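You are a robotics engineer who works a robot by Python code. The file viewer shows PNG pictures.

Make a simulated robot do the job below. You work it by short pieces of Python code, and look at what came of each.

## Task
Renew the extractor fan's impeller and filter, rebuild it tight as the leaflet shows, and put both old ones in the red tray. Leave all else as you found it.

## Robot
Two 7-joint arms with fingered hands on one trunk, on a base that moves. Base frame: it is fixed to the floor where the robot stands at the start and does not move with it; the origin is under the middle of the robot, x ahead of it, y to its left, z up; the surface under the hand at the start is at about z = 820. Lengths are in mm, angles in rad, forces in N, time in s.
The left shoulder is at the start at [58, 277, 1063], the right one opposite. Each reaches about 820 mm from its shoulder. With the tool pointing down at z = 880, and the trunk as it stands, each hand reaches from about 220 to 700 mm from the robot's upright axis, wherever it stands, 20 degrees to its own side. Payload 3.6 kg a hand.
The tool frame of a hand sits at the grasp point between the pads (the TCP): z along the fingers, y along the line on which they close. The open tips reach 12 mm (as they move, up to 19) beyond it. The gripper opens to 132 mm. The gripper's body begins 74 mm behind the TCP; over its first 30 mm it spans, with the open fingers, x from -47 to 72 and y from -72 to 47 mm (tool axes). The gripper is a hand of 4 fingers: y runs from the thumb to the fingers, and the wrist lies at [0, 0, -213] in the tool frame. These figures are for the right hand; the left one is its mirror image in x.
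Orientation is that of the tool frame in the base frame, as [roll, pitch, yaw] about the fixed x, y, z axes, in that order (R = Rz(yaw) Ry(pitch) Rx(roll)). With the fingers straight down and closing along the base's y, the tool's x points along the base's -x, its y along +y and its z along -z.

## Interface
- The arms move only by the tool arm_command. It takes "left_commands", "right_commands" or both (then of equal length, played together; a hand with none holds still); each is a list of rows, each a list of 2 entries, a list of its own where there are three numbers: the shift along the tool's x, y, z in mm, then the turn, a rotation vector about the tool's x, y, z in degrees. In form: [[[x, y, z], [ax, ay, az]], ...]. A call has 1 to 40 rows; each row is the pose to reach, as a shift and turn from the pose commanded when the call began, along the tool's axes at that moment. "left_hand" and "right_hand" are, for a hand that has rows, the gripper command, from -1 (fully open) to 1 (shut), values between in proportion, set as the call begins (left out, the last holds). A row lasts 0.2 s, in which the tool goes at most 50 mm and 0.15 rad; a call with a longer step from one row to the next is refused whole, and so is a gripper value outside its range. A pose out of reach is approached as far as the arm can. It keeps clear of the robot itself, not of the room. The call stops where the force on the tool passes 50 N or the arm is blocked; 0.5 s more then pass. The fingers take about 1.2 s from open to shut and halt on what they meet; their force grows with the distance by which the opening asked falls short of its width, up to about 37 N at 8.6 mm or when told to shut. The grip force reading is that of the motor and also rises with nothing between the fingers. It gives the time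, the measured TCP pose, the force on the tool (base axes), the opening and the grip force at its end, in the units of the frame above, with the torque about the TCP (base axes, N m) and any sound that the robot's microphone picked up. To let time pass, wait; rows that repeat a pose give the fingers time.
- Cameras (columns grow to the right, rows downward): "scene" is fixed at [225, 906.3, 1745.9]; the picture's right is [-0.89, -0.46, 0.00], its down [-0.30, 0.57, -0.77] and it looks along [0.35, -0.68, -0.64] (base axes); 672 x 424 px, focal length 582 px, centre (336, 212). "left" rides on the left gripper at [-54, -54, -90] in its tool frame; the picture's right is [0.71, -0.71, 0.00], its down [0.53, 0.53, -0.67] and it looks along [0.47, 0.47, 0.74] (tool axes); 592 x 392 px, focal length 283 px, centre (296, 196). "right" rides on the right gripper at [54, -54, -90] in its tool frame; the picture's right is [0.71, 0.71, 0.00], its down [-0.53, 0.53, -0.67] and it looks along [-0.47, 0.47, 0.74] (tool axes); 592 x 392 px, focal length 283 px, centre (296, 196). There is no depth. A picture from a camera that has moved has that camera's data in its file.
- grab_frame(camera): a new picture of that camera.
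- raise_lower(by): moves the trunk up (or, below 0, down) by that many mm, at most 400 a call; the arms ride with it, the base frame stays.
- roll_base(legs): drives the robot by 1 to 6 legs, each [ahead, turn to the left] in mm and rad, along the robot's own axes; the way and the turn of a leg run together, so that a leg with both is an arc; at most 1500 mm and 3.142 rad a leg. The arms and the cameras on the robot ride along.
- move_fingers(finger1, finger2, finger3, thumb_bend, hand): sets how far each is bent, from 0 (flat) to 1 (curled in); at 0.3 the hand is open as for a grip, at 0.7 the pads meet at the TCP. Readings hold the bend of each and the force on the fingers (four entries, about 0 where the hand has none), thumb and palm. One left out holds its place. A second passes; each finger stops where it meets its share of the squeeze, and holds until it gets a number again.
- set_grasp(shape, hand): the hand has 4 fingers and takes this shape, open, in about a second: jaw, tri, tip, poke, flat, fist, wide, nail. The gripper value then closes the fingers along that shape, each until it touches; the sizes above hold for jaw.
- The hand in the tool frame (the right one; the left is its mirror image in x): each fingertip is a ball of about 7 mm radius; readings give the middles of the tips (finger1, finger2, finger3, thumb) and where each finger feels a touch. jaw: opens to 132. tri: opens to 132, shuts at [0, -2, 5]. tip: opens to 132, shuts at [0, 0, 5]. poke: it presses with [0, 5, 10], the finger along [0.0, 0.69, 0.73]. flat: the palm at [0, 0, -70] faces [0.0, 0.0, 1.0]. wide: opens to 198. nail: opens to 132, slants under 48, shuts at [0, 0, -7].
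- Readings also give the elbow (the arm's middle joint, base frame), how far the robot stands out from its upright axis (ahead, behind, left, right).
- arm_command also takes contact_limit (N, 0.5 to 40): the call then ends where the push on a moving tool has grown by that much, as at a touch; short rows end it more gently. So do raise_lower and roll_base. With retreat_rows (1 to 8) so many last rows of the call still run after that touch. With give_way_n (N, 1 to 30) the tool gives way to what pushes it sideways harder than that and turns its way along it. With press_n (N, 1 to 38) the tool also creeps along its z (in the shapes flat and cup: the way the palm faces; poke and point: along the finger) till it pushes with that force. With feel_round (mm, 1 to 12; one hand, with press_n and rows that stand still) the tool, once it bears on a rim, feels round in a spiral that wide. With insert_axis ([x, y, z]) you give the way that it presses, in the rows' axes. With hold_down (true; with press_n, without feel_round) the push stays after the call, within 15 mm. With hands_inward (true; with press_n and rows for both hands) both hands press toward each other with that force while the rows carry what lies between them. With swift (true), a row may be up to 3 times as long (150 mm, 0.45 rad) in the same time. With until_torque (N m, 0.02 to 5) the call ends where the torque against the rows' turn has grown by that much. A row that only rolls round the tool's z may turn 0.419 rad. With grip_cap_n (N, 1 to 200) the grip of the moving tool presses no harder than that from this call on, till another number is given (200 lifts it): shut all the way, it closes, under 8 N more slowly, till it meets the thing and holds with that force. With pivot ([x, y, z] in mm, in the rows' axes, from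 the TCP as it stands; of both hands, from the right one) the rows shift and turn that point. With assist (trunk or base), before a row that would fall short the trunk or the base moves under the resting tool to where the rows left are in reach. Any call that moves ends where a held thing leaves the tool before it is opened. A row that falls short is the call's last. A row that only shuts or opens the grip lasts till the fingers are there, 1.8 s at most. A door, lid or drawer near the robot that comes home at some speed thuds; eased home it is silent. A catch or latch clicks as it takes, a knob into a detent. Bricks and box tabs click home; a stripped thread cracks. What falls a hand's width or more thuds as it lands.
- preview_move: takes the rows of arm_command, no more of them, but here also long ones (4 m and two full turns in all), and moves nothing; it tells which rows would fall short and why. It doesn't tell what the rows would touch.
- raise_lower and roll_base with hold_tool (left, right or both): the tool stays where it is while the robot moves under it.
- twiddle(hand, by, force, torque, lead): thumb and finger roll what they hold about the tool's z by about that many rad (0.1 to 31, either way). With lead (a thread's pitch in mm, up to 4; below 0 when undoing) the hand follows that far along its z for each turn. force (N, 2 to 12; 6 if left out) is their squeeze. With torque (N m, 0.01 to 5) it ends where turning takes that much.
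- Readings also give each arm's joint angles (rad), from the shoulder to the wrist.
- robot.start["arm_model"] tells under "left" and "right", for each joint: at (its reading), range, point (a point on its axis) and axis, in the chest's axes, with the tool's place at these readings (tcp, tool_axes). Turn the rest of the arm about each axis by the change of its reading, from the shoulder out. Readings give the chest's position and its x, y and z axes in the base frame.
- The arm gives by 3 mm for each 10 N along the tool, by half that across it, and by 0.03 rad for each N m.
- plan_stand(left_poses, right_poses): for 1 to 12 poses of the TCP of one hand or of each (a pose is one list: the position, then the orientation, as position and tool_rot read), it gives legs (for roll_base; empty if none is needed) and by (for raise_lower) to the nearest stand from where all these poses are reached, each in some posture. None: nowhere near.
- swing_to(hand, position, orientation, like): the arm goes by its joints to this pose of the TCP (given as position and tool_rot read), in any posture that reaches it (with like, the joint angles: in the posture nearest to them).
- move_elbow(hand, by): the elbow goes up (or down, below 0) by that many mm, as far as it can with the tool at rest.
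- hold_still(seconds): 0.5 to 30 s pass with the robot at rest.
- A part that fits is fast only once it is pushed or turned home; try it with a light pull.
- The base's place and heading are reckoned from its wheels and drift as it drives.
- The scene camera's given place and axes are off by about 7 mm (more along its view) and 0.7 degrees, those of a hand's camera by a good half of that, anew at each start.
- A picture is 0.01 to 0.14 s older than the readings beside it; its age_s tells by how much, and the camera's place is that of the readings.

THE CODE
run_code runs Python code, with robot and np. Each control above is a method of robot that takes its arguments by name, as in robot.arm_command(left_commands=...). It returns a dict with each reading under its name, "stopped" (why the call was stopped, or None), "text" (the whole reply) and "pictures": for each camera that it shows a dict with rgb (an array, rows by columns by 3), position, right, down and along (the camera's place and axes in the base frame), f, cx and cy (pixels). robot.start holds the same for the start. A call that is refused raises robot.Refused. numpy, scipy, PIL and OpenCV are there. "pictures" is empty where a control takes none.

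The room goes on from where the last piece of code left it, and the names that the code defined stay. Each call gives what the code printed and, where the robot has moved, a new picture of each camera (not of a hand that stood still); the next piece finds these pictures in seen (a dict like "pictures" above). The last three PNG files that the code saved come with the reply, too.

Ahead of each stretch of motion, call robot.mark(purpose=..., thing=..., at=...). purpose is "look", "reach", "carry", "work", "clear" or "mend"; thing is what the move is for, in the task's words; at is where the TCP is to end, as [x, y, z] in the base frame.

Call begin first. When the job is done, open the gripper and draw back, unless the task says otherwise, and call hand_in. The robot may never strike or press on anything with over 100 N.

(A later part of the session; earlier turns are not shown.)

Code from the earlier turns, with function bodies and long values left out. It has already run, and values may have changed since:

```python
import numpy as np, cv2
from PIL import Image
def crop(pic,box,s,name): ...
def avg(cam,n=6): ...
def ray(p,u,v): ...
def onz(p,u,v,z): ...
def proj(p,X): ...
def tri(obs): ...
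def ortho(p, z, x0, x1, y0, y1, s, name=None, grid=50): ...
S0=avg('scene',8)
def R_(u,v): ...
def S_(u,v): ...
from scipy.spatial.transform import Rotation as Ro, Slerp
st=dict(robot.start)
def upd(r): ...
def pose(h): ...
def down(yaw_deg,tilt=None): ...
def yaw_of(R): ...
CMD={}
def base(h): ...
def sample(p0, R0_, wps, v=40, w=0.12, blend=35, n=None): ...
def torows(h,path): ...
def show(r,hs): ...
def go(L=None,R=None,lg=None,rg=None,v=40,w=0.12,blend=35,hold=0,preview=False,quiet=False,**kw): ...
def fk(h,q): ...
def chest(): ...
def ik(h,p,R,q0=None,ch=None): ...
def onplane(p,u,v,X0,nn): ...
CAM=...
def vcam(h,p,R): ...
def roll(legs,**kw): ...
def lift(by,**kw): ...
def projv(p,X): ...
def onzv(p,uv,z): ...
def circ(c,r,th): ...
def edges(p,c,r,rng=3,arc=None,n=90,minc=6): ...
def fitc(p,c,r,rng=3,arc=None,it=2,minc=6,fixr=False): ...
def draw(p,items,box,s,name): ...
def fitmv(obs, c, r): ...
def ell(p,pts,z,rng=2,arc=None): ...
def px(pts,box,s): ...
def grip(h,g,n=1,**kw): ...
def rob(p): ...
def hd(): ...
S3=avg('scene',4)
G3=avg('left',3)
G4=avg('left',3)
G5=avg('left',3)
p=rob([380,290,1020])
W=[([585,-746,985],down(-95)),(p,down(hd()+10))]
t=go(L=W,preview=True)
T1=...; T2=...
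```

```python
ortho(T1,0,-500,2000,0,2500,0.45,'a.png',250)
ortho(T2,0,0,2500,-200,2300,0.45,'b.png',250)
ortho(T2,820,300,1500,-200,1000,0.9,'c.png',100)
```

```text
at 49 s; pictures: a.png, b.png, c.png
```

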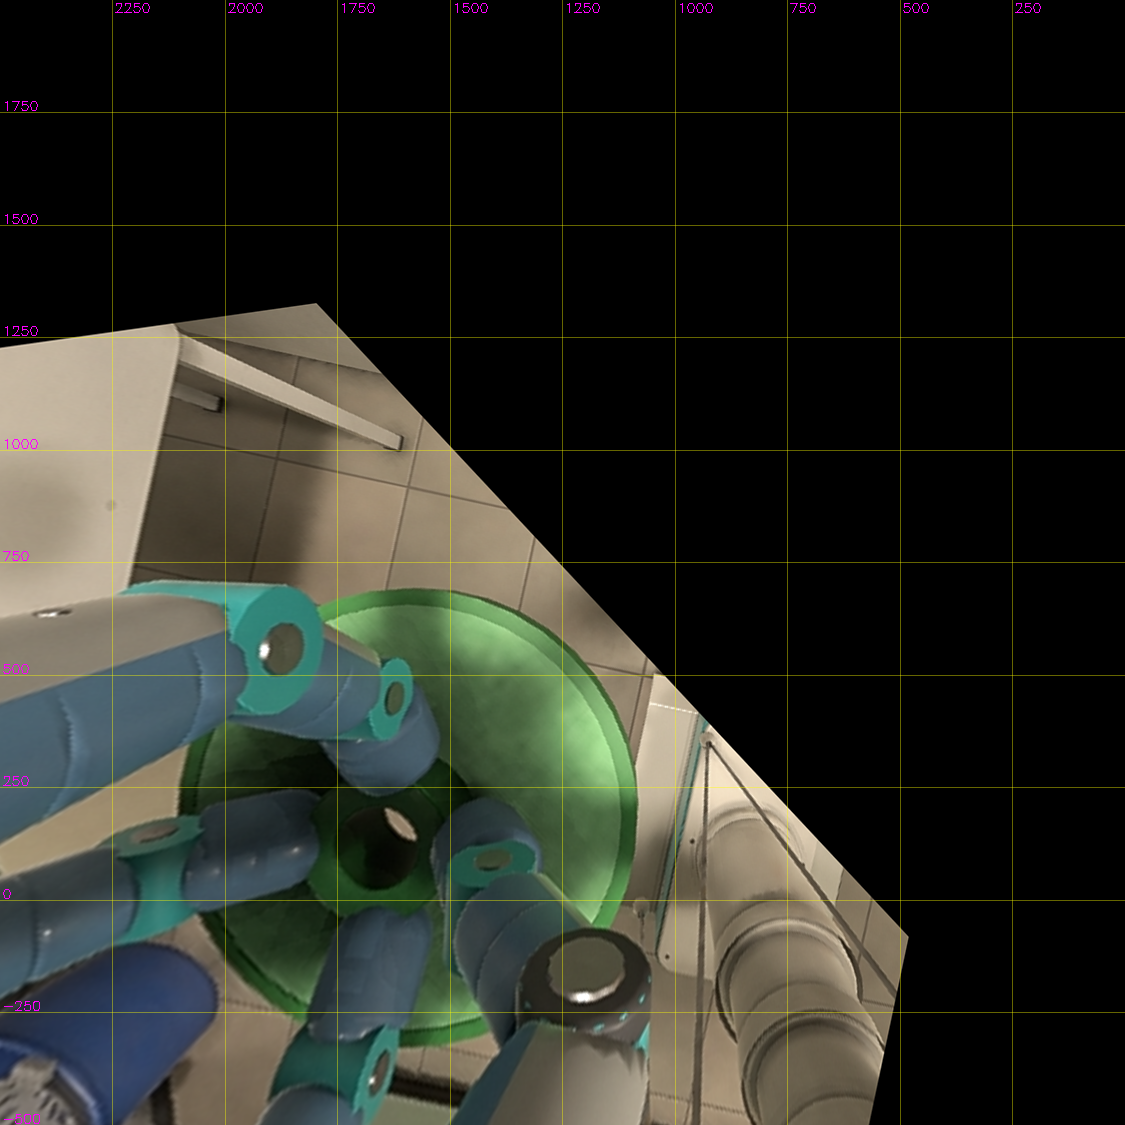

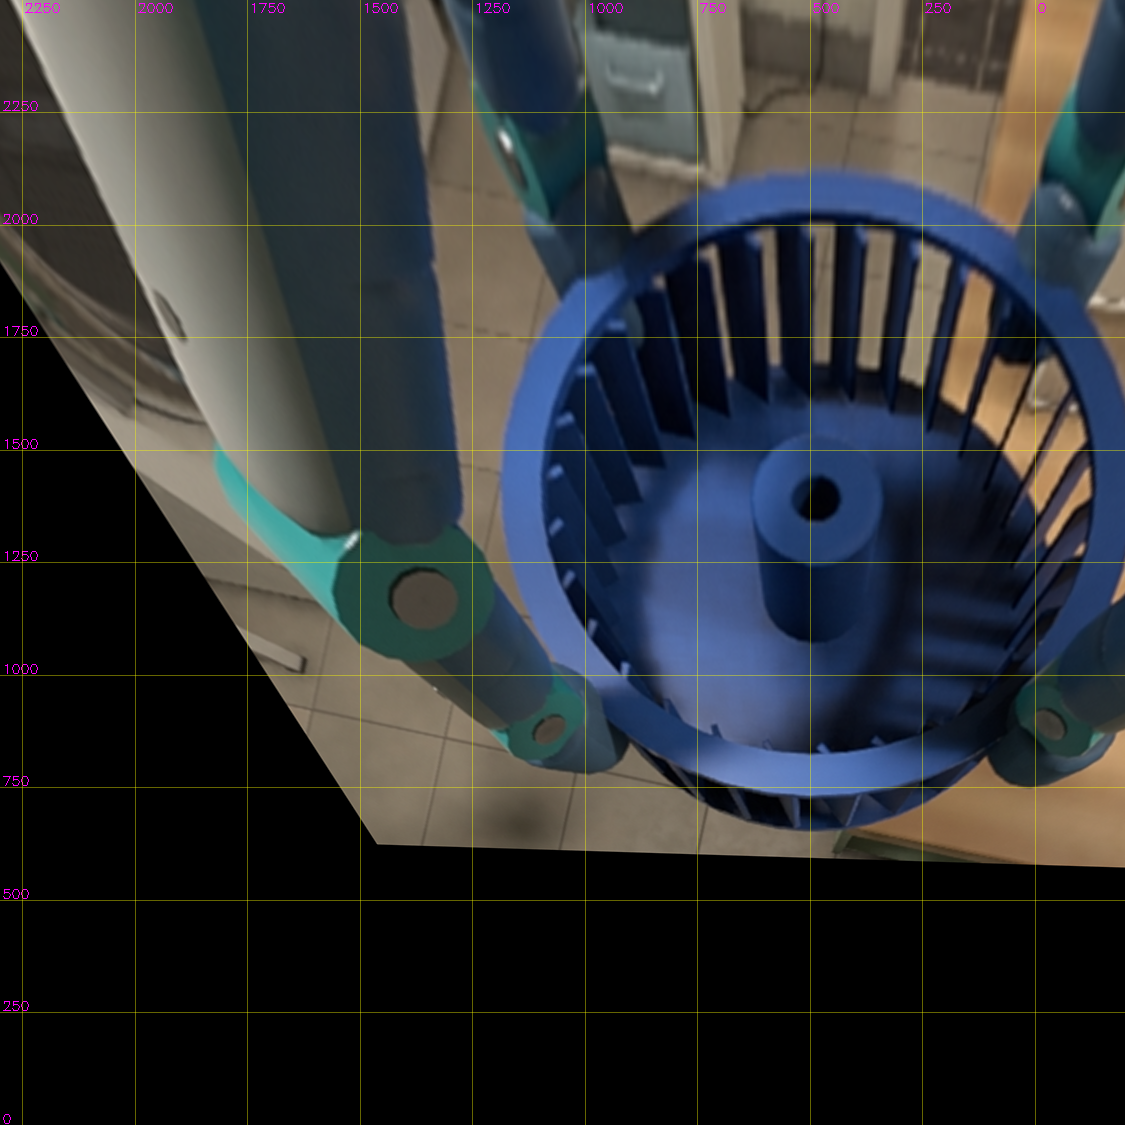

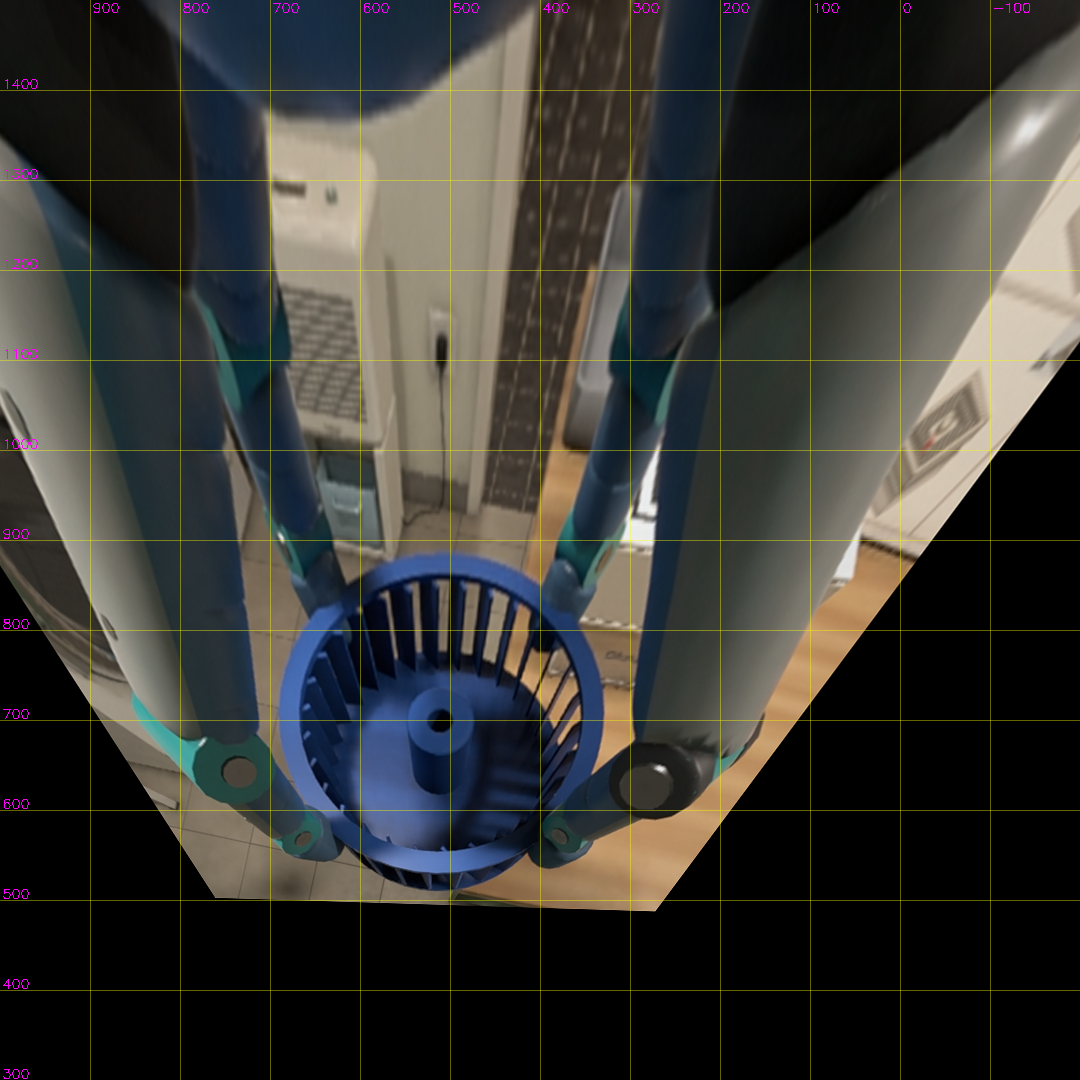

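```python
robot.mark(purpose='carry',thing='new impeller and new filter',at=[690,430,1010])
roll([[735,0.012],[0,-1.574]])
T3=avg('left',3);T4=avg('right',3);S5=avg('scene',3)
ortho(T3,820,400,1500,-100,1000,1,'a.png',100)
ortho(T4,820,400,1500,-100,1000,1,'b.png',100)
```

```text
stopped: None t 57.8
left [1240.8  298.1 1021.2] yaw -89.7 z [ 0.003  0.002 -1.   ] F [-0.4, 1.0, 0.1] T [-0.02, 0.01, -0.01] w 21.4 gf 11.8 ff [10.1, 10.5, 9.8, 0.0, 11.5, 0.1] q [ 1.59  1.37 -0.92  2.04 -1.15  1.84 -0.28]
right [ 665.2  405.6 1009.9] yaw -134.7 z [-0.004  0.004 -1.   ] F [0.5, 0.0, -0.3] T [0.02, -0.02, 0.04] w 100.5 gf 17.5 ff [16.2, 15.5, 13.9, 0.0, 16.3, 0.0] q [ 1.61  1.45 -1.01  2.09  2.   -1.78  0.11]
[1024.6, 721.3, -1.737] [468.0, 261.0, 587.0, 598.0]
at 58 s; pictures: scene, right, left, a.png, b.png
```

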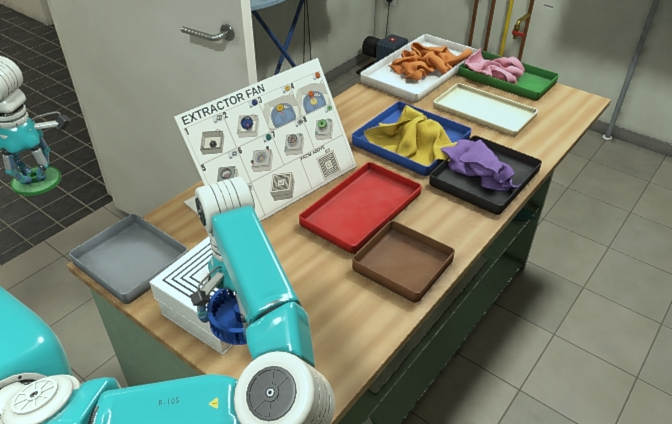

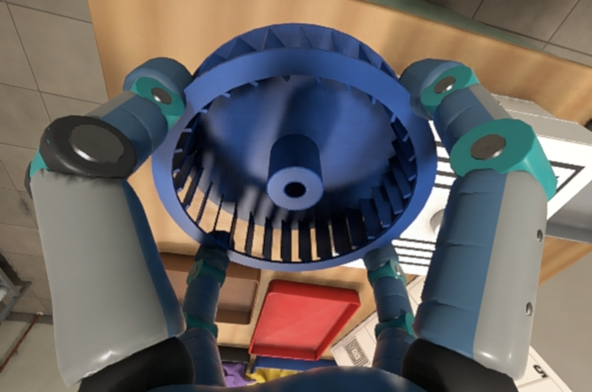

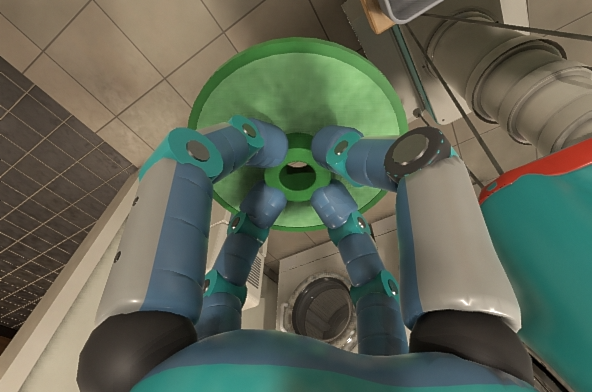

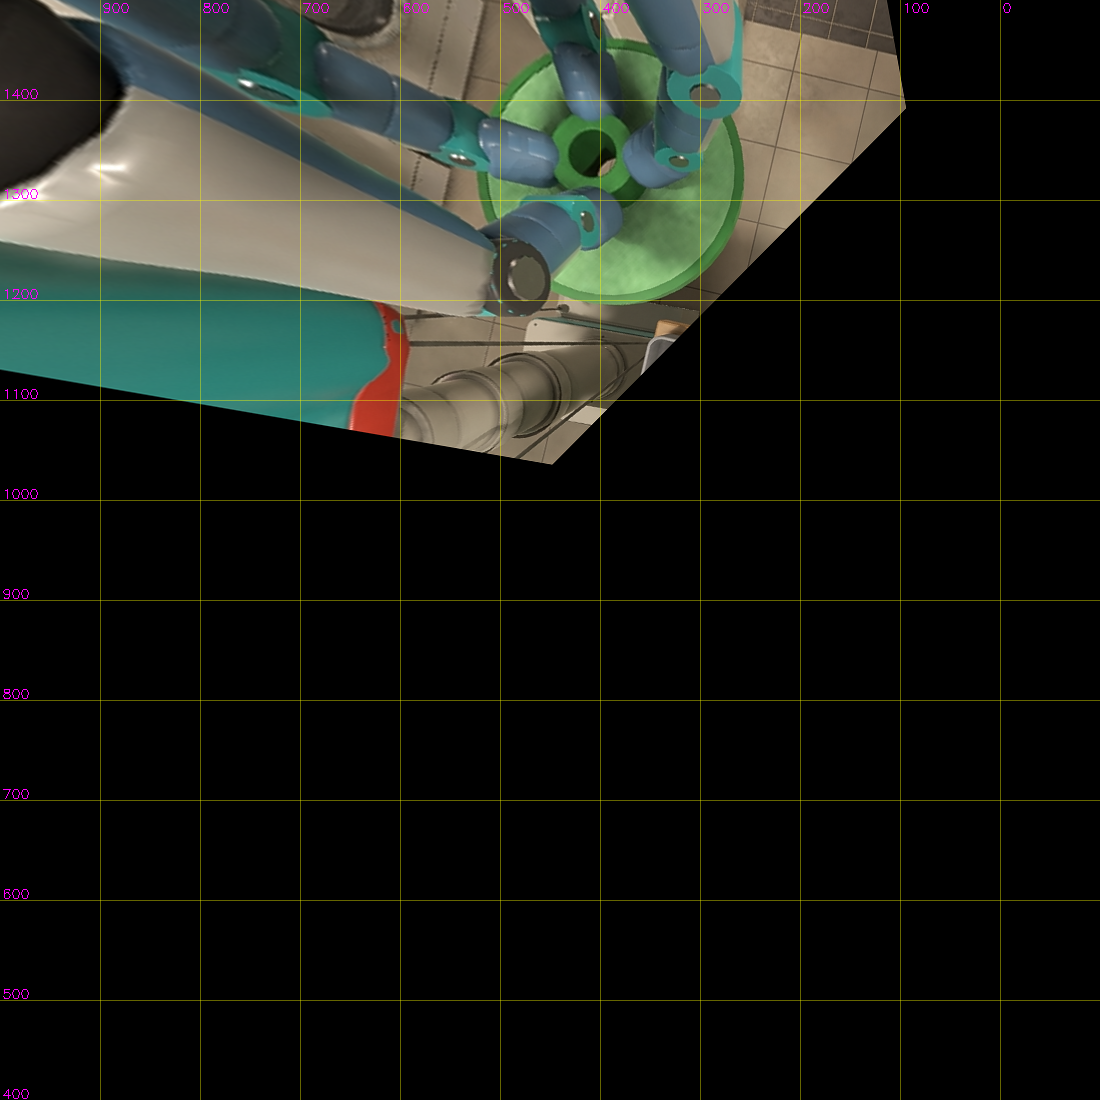

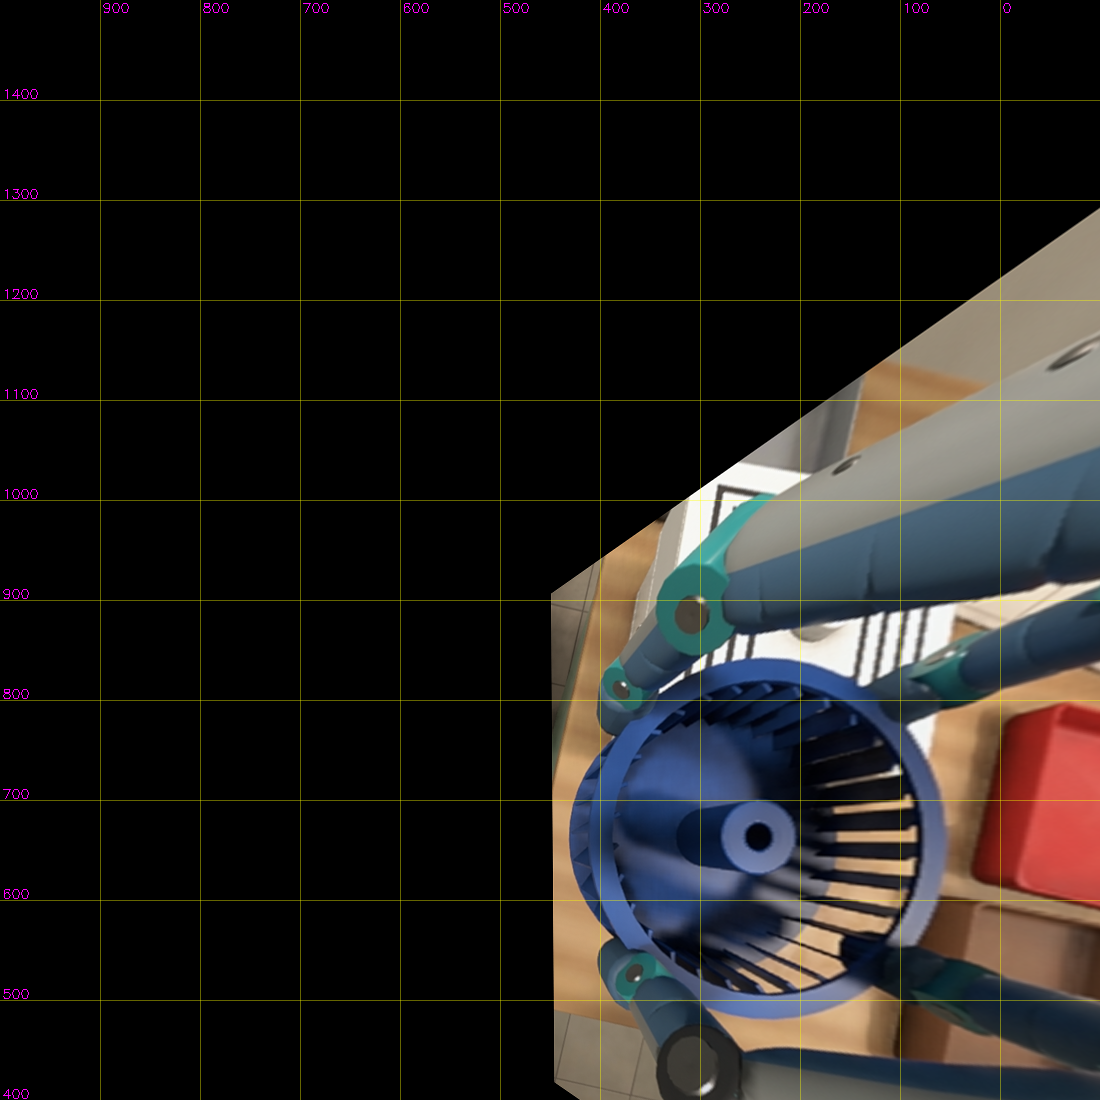

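```python
robot.mark(purpose='carry',thing='new impeller and new filter',at=[635,390,1010])
roll([[42,-0.075]])
T3=avg('left',3);T4=avg('right',3);S5=avg('scene',3)
ortho(T4,820,400,1200,-300,600,1.3,'b.png',100)
print(st['chest position'],st['chest axes'])
```

```text
stopped: None t 59.3
left [1201.8  241.4 1021.4] yaw -94.0 z [ 0.003 -0.001 -1.   ] F [0.3, 0.2, -0.8] T [0.02, -0.01, 0.01] w 21.3 gf 11.8 ff [10.5, 10.5, 9.9, 0.0, 11.4, 0.1] q [ 1.59  1.37 -0.93  2.04 -1.15  1.84 -0.28]
right [ 635.7  392.  1011. ] yaw -138.9 z [-0.005  0.006 -1.   ] F [0.0, 0.5, -0.8] T [-0.01, -0.01, -0.01] w 100.5 gf 17.7 ff [16.4, 15.2, 13.8, 0.1, 16.3, 0.0] q [ 1.61  1.45 -1.01  2.09  2.   -1.78  0.11]
[1014.5, 677.5, -1.819] [468.0, 260.0, 587.0, 597.0]
[1012.7, 663.1, 1045.3] [[-0.241, -0.9672, -0.0804], [0.9703, -0.2418, -0.0001], [-0.0193, -0.0781, 0.9968]]
at 59 s; pictures: scene, right, left, b.png
```

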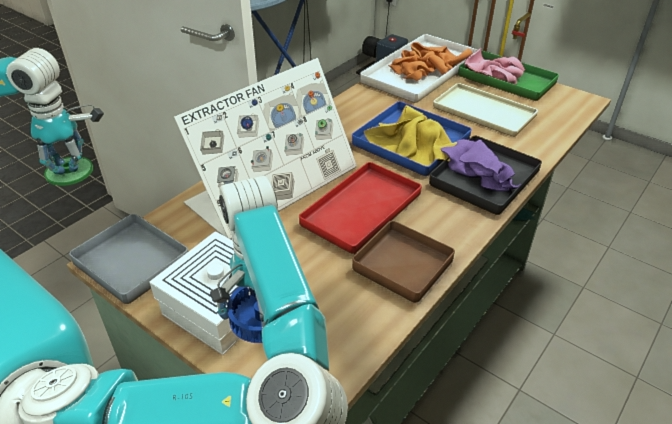

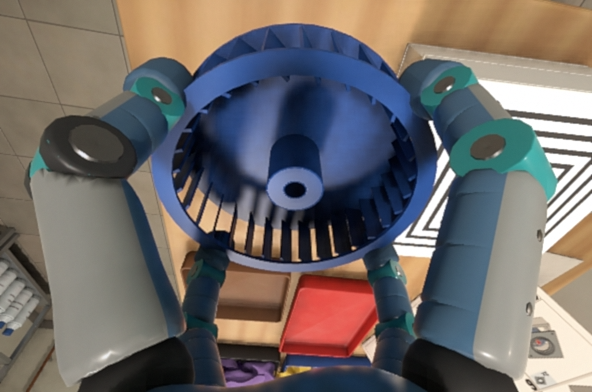

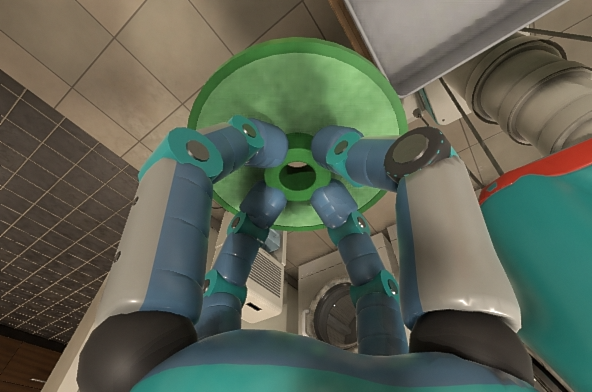

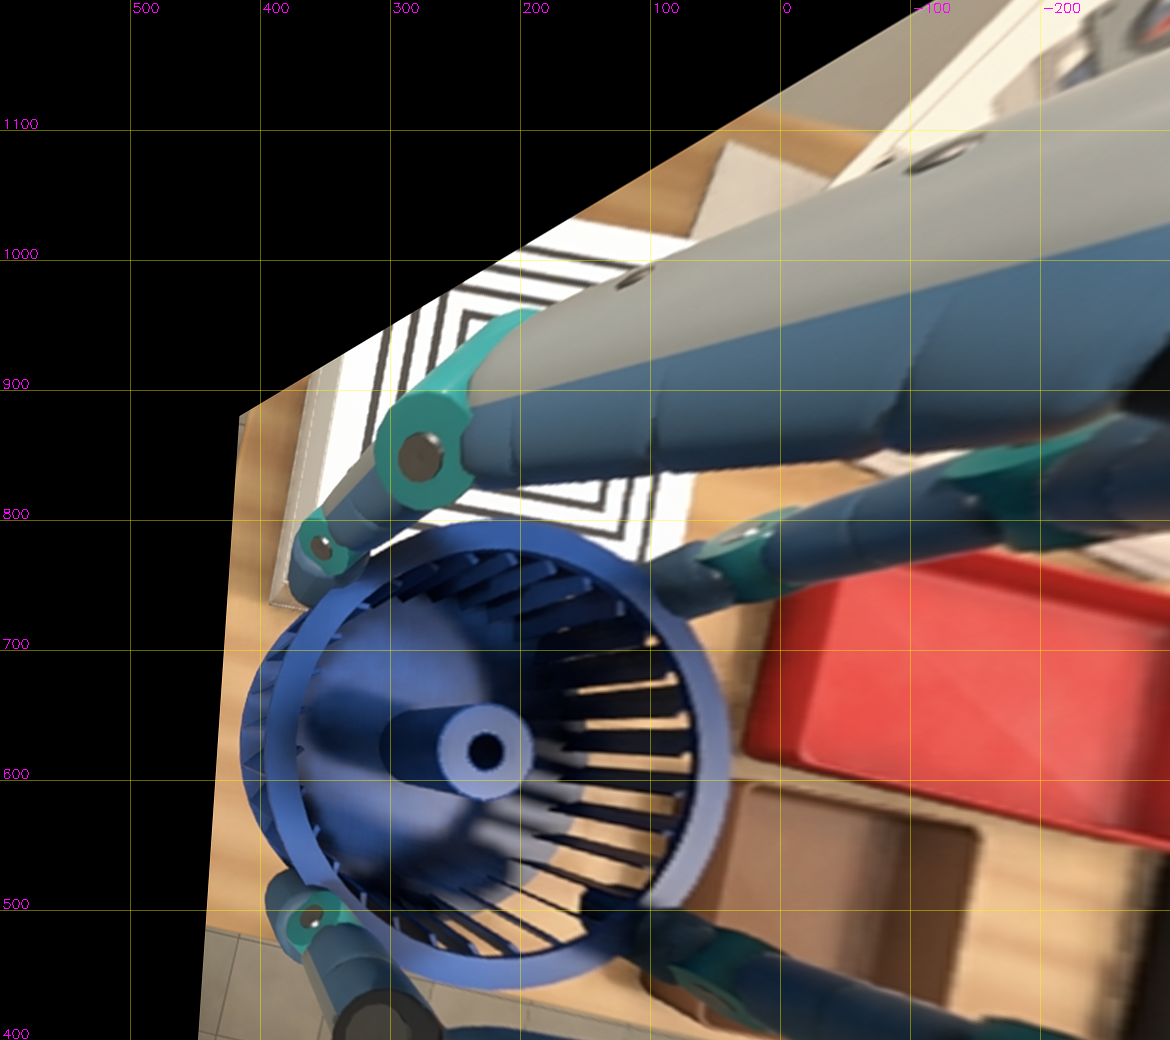

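```python
X0,Y0,H0=st['robot x, y, heading']
Rw=Ro.from_euler('z',H0)
def Wb(a,l,z): return Rw.apply([a,l,0])+[X0,Y0,z]
def bW(p): return Rw.inv().apply(np.array(p,float)-[X0,Y0,0])
HD=np.degrees(H0)
def wcam(p):
    q=dict(p); q['position']=bW(p['position'])
    for k in('right','down','along'): q[k]=Rw.inv().apply(np.array(p[k]))
    return q
# scene camera into this stand's frame
src=np.array([onz(S0,140+662/8,222+1062/8,820),onz(S0,424/2.3,466/2.3,820),onz(S0,153/2.3,608/2.3,820),onz(S0,528/2.3,546/2.3,820)])
dst=np.array([[737,391,820],[1092,39,820],[1180,343,820]])
print(src.round())
a=src[:3,:2]-src[:3,:2].mean(0);b=dst[:,:2]-dst[:,:2].mean(0)
ang=np.arctan2((a[:,0]*b[:,1]-a[:,1]*b[:,0]).sum(),(a*b).sum());Q=Ro.from_euler('z',ang);tt=dst.mean(0)-Q.apply(src[:3].mean(0))
print(np.degrees(ang),tt,(Q.apply(src[:3])+tt-dst).round())
def scam(p):
    q=dict(p); q['position']=Q.apply(np.array(p['position']))+tt
    for k in('right','down','along'): q[k]=Q.apply(np.array(p[k]))
    return wcam(q)
ortho(scam(S3),820,200,1100,-550,400,1.1,'a.png',50)
for z in (850,):
  for nm,u,v in (('g1',69,253),('g2',134,213),('g3',187,249),('g4',126,298),('r1',299,217),('r2',369,162),('r3',422,185),('r4',351,246),('b1',352,260),('b2',390,221),('b3',455,250),('b4',417,294)): print(nm,onz(scam(S3),u,v,z).round())
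print('fan',bW(Q.apply([797,309,920])+tt))
go(R=[(Wb(835,-230,870),down(HD-30))],preview=True)
```

```text
[[ 730.  403.  820.]
 [1089.   68.  820.]
 [1184.  364.  820.]
 [ 912.  123.  820.]]
-1.0205654652537646 [-2.72588451 -2.83380792  0.        ] [[-3. -4.  0.]
 [-4.  7.  0.]
 [ 7. -3.  0.]]
g1 [297. 244. 850.]
g2 [471. 252. 850.]
g3 [475.  57. 850.]
g4 [303.  36. 850.]
r1 [717. -57. 850.]
r2 [1003.  -44.  850.]
r3 [1010. -208.  850.]
r4 [ 719. -214.  850.]
b1 [ 687. -244.  850.]
b2 [ 845. -230.  850.]
b3 [ 860. -398.  850.]
b4 [ 697. -408.  850.]
fan [ 426.54285159 -113.54226992  920.        ]
right hand would fall short: row 9, 10, 11, 12, 13, 14 (row 9: the arm is stretched; short by 24.0 mm and 0.0 rad; no clear posture reaches the last pose from here; it does with the base 300.0 mm ahead and 0.0 to the left; with assist the robot looks for a place from which the rows are in reach)
right fingertips at the last pose, as now bent (base frame): [[626.0, -35.0, 864.0], [626.0, -115.0, 864.0], [547.0, -116.0, 864.0], [544.0, -36.0, 864.0]]
at 59 s; pictures: scene, a.png
```

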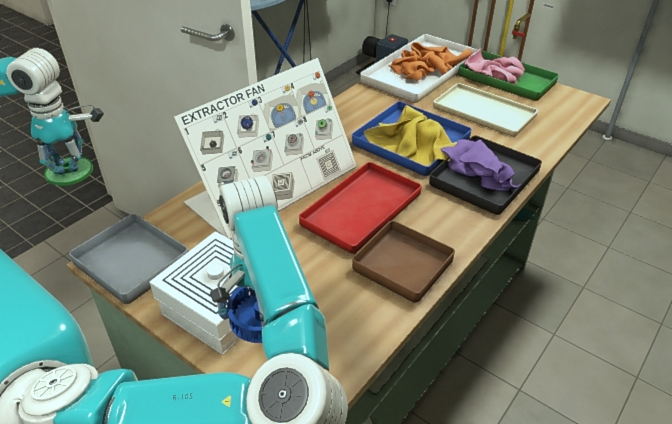

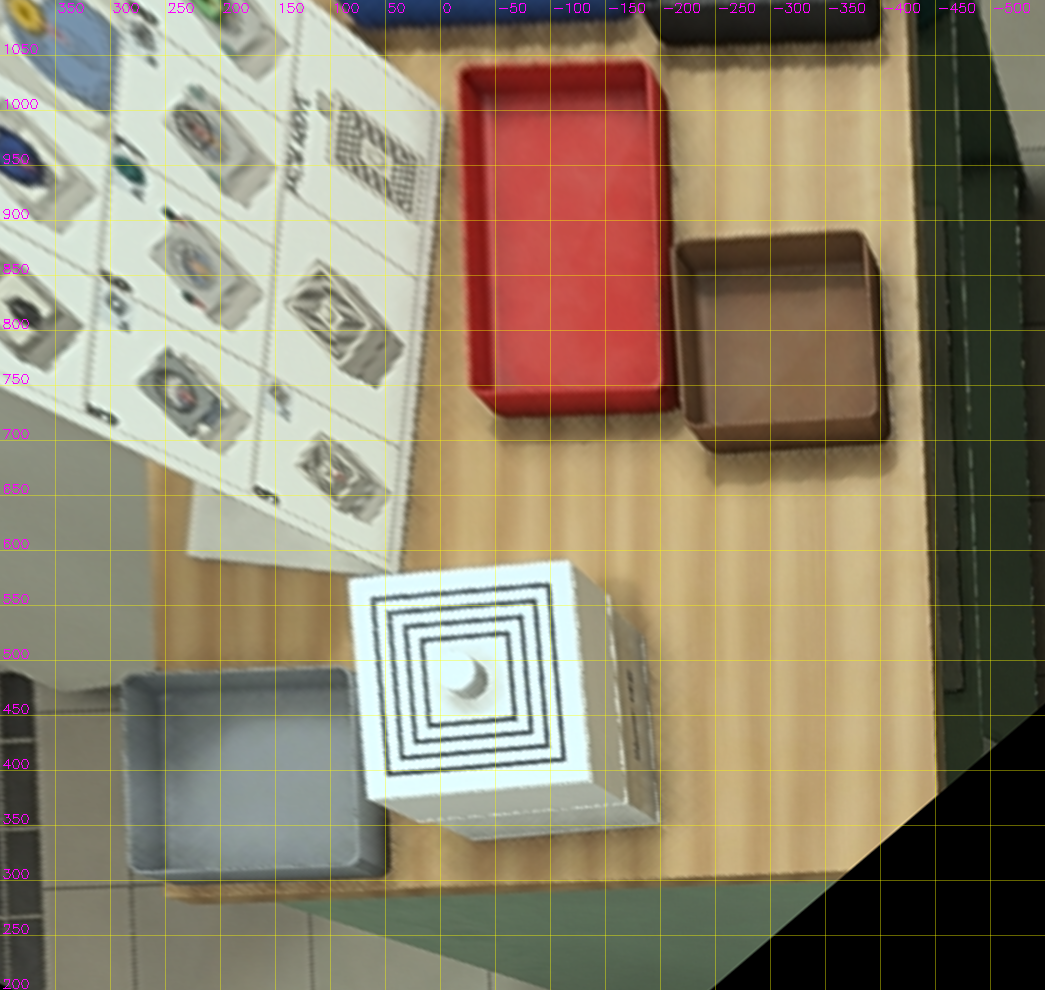

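```python
def dn(y,tilt=None): return down(HD+y,tilt)
def wshow(h):
    p,R=pose(h); print(h,'W',bW(p).round(1),'yawW %.1f'%((yaw_of(R)-HD+180)%360-180))
WL=[(Wb(372,200,960),dn(0)),(Wb(368,180,900),dn(0)),(Wb(368,180,868),dn(0))]
WR=[(Wb(560,-250,1000),dn(15)),(Wb(612,-175,960),dn(45)),(Wb(612,-175,875),dn(45))]
t=go(L=WL,R=WR,preview=True)
if 'every row' in t:
    robot.mark(purpose='carry',thing='new impeller and new filter',at=Wb(612,-175,875).tolist())
    go(L=WL,R=WR,blend=40,v=35)
    wshow('left');wshow('right')
```

```text
every row is in reach
left fingertips at the last pose, as now bent (base frame): [[1095.0, 261.0, 862.0], [1116.0, 272.0, 862.0], [1103.0, 293.0, 862.0], [1083.0, 280.0, 862.0]]
right fingertips at the last pose, as now bent (base frame): [[665.0, 175.0, 868.0], [742.0, 155.0, 868.0], [722.0, 79.0, 868.0], [644.0, 97.0, 868.0]]
stopped: None t 63.0
left [1099.4  277.   866.3] yaw -104.2 z [-0.003  0.003 -1.   ] F [0.6, 0.5, 0.0] T [-0.03, -0.03, 0.01] w 21.2 gf 12.1 ff [10.4, 10.6, 9.9, 0.0, 11.2, 0.1] q [ 1.41  1.01 -1.13  2.19 -1.52  1.6  -0.11]
right [693.4 125.1 874.5] yaw -59.3 z [ 0.003 -0.003 -1.   ] F [0.1, -0.7, -1.4] T [0.01, -0.01, 0.03] w 100.2 gf 18.2 ff [16.7, 15.2, 14.0, 0.0, 16.6, 0.1] q [ 1.58  0.58 -1.2   0.9   1.55 -1.62 -1.71]
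  | left joints allow a turn about the tool's z of: [2.793, -3.142]
  | right joints allow a turn about the tool's z of: [4.712, -1.222]
left W [367.4 180.7 866.3] yawW 0.0
right W [ 614.4 -175.6  874.5] yawW 44.9
at 63 s; pictures: scene, right, left
```

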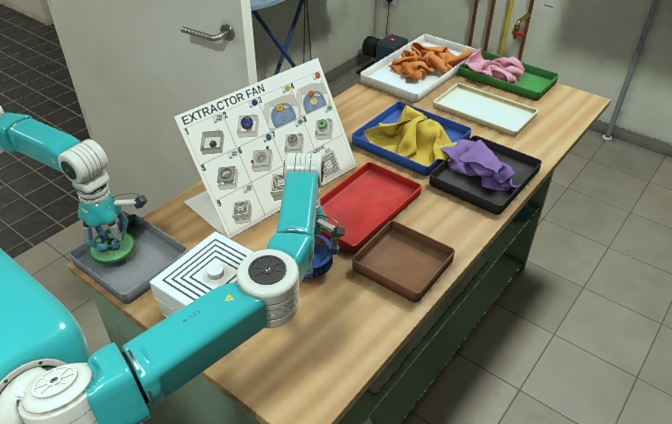

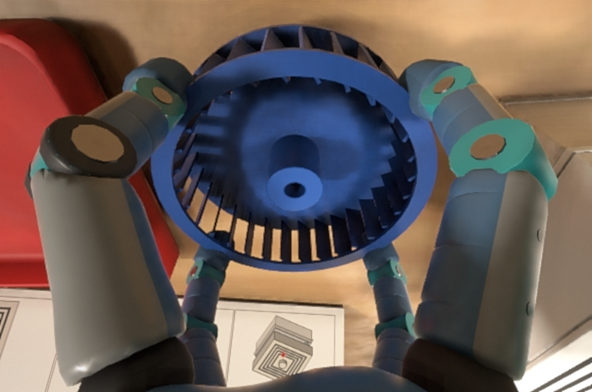

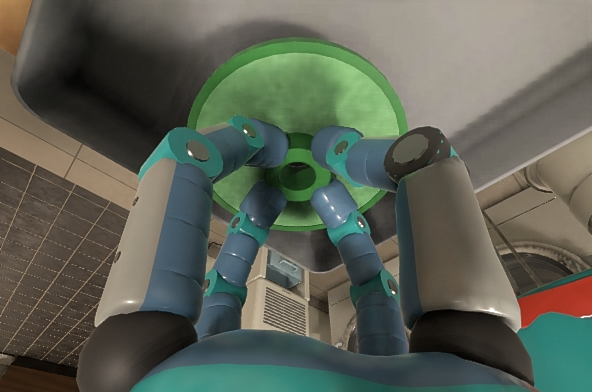

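```python
U1=avg('left',2);U2=avg('right',2)
ortho(wcam(U1),850,270,520,20,290,3,'a.png',25)
ortho(wcam(U2),820,480,800,-300,60,2.5,'b.png',25)
```

```text
at 63 s; pictures: a.png, b.png
```

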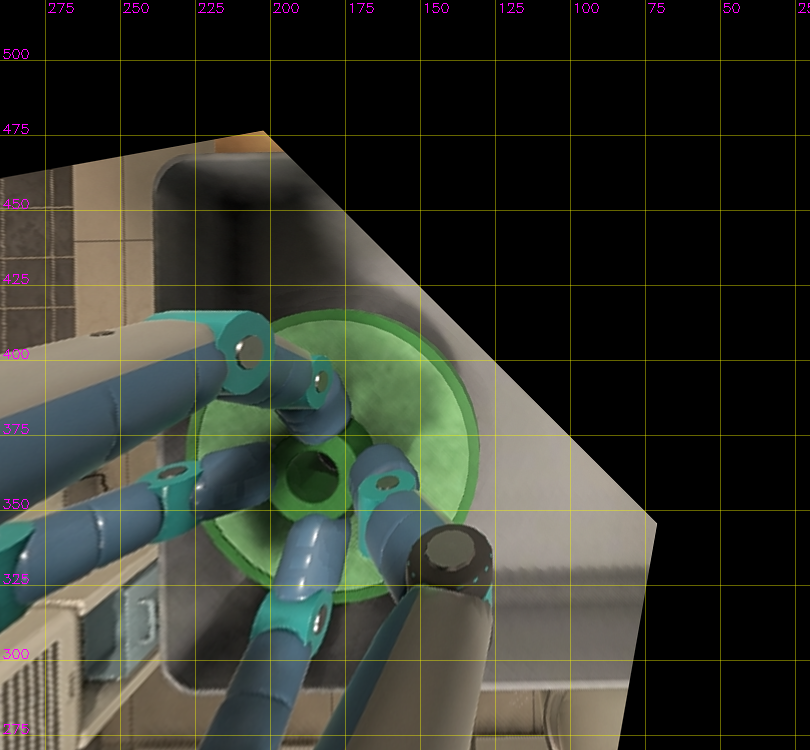

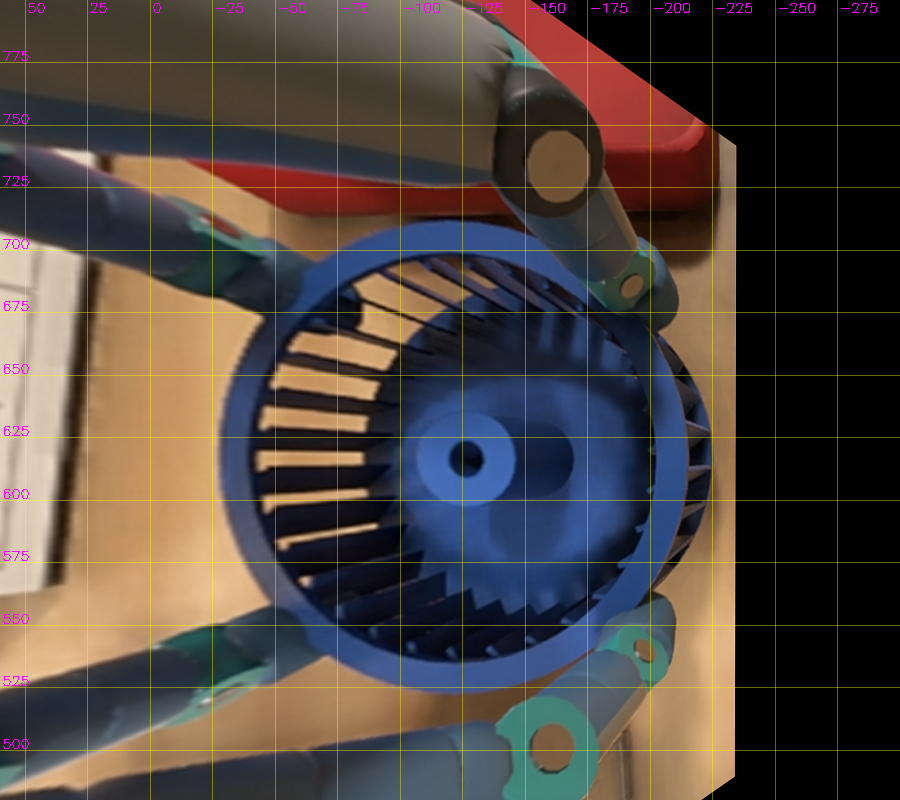

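```python
robot.mark(purpose='carry',thing='new filter',at=Wb(357,168,847).tolist())
go(L=[(Wb(357,168,858),dn(0)),(Wb(357,168,838),dn(0))],v=5,blend=4,contact_limit=2.5); wshow('left')
robot.mark(purpose='carry',thing='new impeller',at=Wb(612,-175,851).tolist())
go(R=[(Wb(612,-175,842),dn(45))],v=5,contact_limit=2.5); wshow('right')
```

```text
stopped: stopped in row 10 (left hand): the force on the tool changed by as much as was asked; the commanded pose now lies on the row's line, as far along as the tool got t 65.4
left [1088.9  289.9  845.5] yaw -104.2 z [-0.003  0.003 -1.   ] F [-0.5, 0.6, 0.6] T [0.0, -0.01, -0.01] w 21.2 gf 12.5 ff [11.0, 11.3, 10.9, 0.1, 11.8, 0.0] q [ 1.38  0.96 -1.17  2.21 -1.58  1.58 -0.04]
  | left joints allow a turn about the tool's z of: [2.967, -2.967]
  | stopped in row 10 (left hand): the force on the tool changed by as much as was asked; the commanded pose now lies on the row's line, as far along as the tool got
left W [357.4 167.3 845.5] yawW 0.0
stopped: stopped in row 9 (right hand): the force on the tool changed by as much as was asked; the commanded pose now lies on the row's line, as far along as the tool got t 67.7
right [693.5 126.3 851. ] yaw -59.4 z [ 0.003 -0.    -1.   ] F [0.7, -0.1, 0.4] T [0.02, -0.02, 0.0] w 100.1 gf 18.0 ff [16.4, 14.4, 12.8, 0.0, 16.3, 0.0] q [ 1.54  0.57 -1.21  0.92  1.53 -1.59 -1.7 ]
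  | right joints allow a turn about the tool's z of: [4.712, -1.222]
  | stopped in row 9 (right hand): the force on the tool changed by as much as was asked; the commanded pose now lies on the row's line, as far along as the tool got
right W [ 613.2 -175.8  851. ] yawW 44.8
at 68 s; pictures: scene, right, left
```

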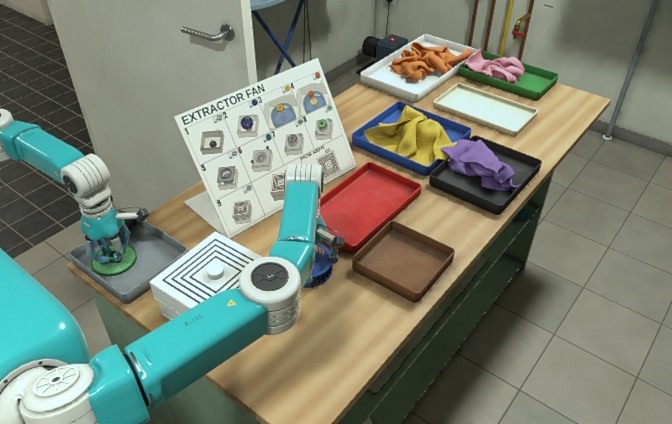

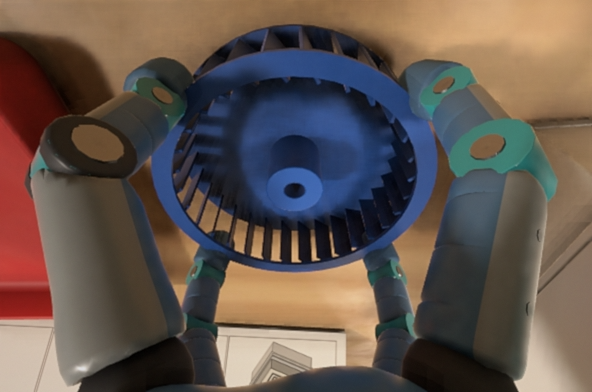

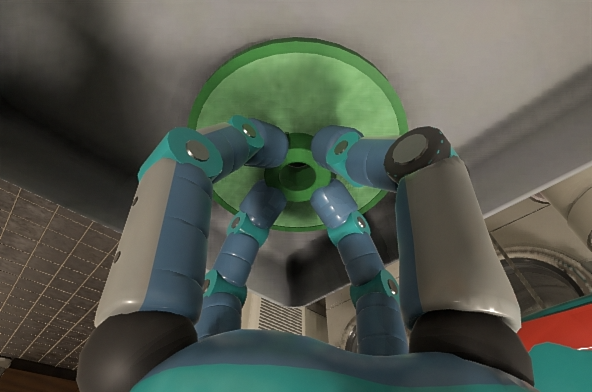

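```python
REC={}
def rec(n,h): REC[n]=(bW(pose(h)[0]),(yaw_of(pose(h)[1])-HD+180)%360-180,h); print(n,REC[n])
rec('newfilter','left');rec('newimp','right')
Z=[[[0,0,0],[0,0,0]]]
robot.mark(purpose='clear',thing='new impeller and new filter',at=Wb(612,-175,960).tolist())
r=upd(robot.arm_command(left_commands=Z,right_commands=Z,left_hand=0.2,right_hand=-1));CMD.clear()
V1=avg('left',3);V2=avg('right',3)
WL=[(Wb(357.4,167.3,890),dn(0)),(Wb(362,165,930),dn(35))]
WR=[(Wb(613,-176,900),dn(45)),(Wb(595,-168,975),dn(35))]
go(L=WL,R=WR,v=35)
V3=avg('left',3);V4=avg('right',3)
WL=[(Wb(395,150,985),dn(125))]
WR=[(Wb(520,-140,995),dn(20)),(Wb(424,-114,990),dn(5))]
t=go(L=WL,R=WR,preview=True)
if 'every row' in t:
    robot.mark(purpose='reach',thing='cover',at=Wb(424,-114,990).tolist())
    go(L=WL,R=WR,rg=0.1,w=0.135); wshow('left');wshow('right')
    V5=avg('left',3);V6=avg('right',3)
```

```text
newfilter (array([357.66320959, 167.29123858, 845.5       ]), np.float64(0.02333923010462513), 'left')
newimp (array([ 613.1664764 , -175.75355537,  851.        ]), np.float64(44.77164012650644), 'right')
stopped: None t 71.0
left [1084.7  287.3  931.1] yaw -69.1 z [ 0.003 -0.002 -1.   ] F [-0.4, 0.1, 0.3] T [0.01, -0.02, 0.01] w 52.8 gf 0.1 ff [0.0, 0.1, 0.1, 0.1, 0.1, 0.0] q [ 1.56  1.   -1.07  2.16 -1.36  1.68  0.55]
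right [706.1 141.3 975. ] yaw -69.2 z [ 0.003 -0.004 -1.   ] F [-0.5, -0.3, 0.0] T [0.04, 0.0, -0.01] w 132.0 gf 0.1 ff [0.0, 0.0, 0.0, 0.1, 0.0, 0.1] q [ 1.72  0.62 -1.11  0.95  1.58 -1.81 -1.48]
  | left joints allow a turn about the tool's z of: [3.491, -2.443]
  | right joints allow a turn about the tool's z of: [4.363, -1.396]
every row is in reach
left fingertips at the last pose, as now bent (base frame): [[1094.0, 270.0, 979.0], [1052.0, 289.0, 979.0], [1033.0, 247.0, 979.0], [1075.0, 228.0, 979.0]]
right fingertips at the last pose, as now bent (base frame): [[811.0, 366.0, 985.0], [872.0, 282.0, 985.0], [788.0, 222.0, 985.0], [727.0, 306.0, 985.0]]
stopped: None t 74.4
left [1063.9  258.1  983.3] yaw 20.5 z [ 0.003  0.    -1.   ] F [-0.2, -0.4, 0.1] T [0.0, 0.02, 0.02] w 52.8 gf 0.1 ff [0.0, 0.1, 0.1, 0.0, 0.0, 0.1] q [ 1.78  0.98 -1.18  1.95 -1.22  1.68  1.99]
right [799.9 292.9 990.8] yaw -98.9 z [-0.001  0.003 -1.   ] F [-0.5, -0.3, -0.3] T [0.0, 0.02, 0.0] w 59.8 gf 0.1 ff [0.1, 0.0, 0.0, 0.1, 0.1, 0.0] q [ 1.77  0.84 -1.14  1.78  1.86 -1.74 -0.3 ]
  | left joints allow a turn about the tool's z of: [5.061, -1.047]
  | right joints allow a turn about the tool's z of: [4.014, -2.618]
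left W [394.4 150.9 983.3] yawW 124.8
right W [ 425.5 -113.5  990.8] yawW 5.3
at 74 s; pictures: scene, right, left
```

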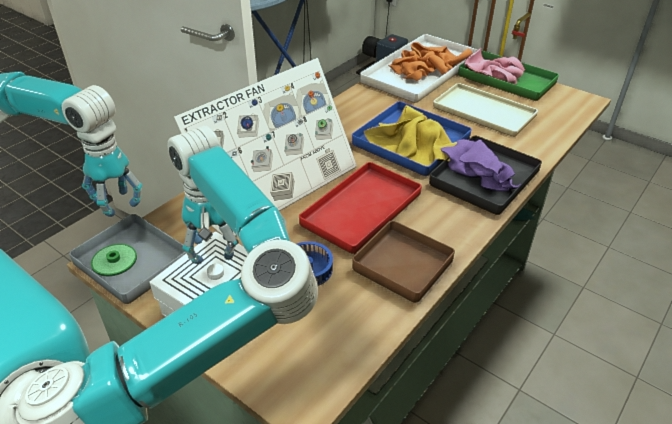

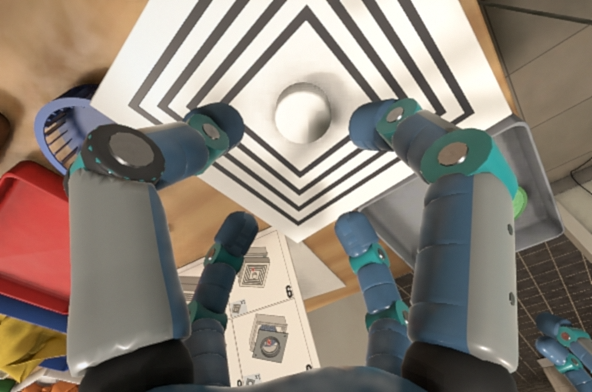

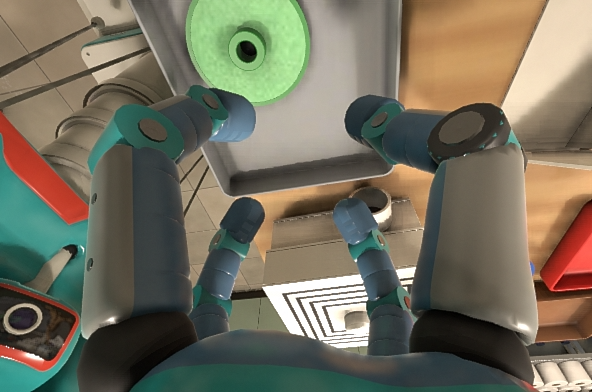

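```python
def camtcp(h,p):
    c,M=CAM[h]; Mb=np.array([p['right'],p['down'],p['along']])
    R=Ro.from_matrix(Mb.T@np.linalg.inv(M.T)); return np.array(p['position'])-R.apply(c),R
for nm,h in (('H1','right'),('H2','right'),('U2','right'),('V2','right'),('V4','right'),('V6','right'),('G2','left'),('G3','left'),('G4','left'),('G5','left'),('U1','left'),('V1','left'),('V3','left'),('V5','left')):
    p,R=camtcp(h,globals()[nm]); print(nm,p.round(1),R.apply([0,0,1]).round(4),round(yaw_of(R),2))
c,C=chest()
for h in('left','right'):
    a,b,_=fk(h,st[h+'_joint angles']); print(h,'fk',(c+C@a).round(1),'read',pose(h)[0],'cmd',CMD[h][0].round(1))
for i in range(3):
    f=robot.grab_frame(camera='right'); print(f['pictures']['right']['position'],f.get('right_position'),f.get('right_joint angles'))
print(seen['right']['position'])
crop(V6,(80,0,520,260),3.4,'a.png');crop(V5,(240,170,470,360),6,'b.png')
```

```text
H1 [ 476.8 -699.2  969.5] [ 0.0015  0.0016 -1.    ] -54.82
H2 [ 471.4 -705.2  853.5] [ 0.     -0.0031 -1.    ] -55.07
U2 [692.1 124.6 875.7] [ 0.003 -0.004 -1.   ] -59.39
V2 [692.7 125.6 850.6] [ 0.0026 -0.0022 -1.    ] -59.38
V4 [704.4 142.1 976.5] [ 0.0017 -0.006  -1.    ] -69.22
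V6 [799.3 293.2 992.7] [-0.0027  0.0014 -1.    ] -99.0
G2 [ 593.9 -739.2  902.9] [-2.5e-03  9.0e-04 -1.0e+00] -94.74
G3 [ 595.4 -745.8  845.9] [-3.3e-03 -3.0e-04 -1.0e+00] -94.76
G4 [ 595.6 -745.7  846. ] [-2.9e-03 -7.0e-04 -1.0e+00] -94.73
G5 [ 597.6 -745.7  902.2] [-0.0021 -0.0025 -1.    ] -94.72
U1 [1100.   277.5  866.7] [-0.0049  0.0012 -1.    ] -104.13
V1 [1089.5  291.2  844.5] [-4.6e-03  9.0e-04 -1.0e+00] -104.2
V3 [1085.8  288.2  929. ] [ 0.0026 -0.0022 -1.    ] -69.09
V5 [1063.2  259.4  983.5] [ 0.0049  0.0029 -1.    ] 20.61
left fk [1063.8  259.3  985.6] read [1063.9  258.1  983.3] cmd [1062.9  257.8  985. ]
right fk [800.1 294.7 993.4] read [799.9 292.9 990.8] cmd [799.8 294.5 990. ]
[ 754.7  354.9 1082.9] None None
[ 754.7  354.9 1082.9] None None
[ 754.7  354.9 1082.9] None None
[ 754.7  354.9 1082.9]
at 74 s; pictures: a.png, b.png
```

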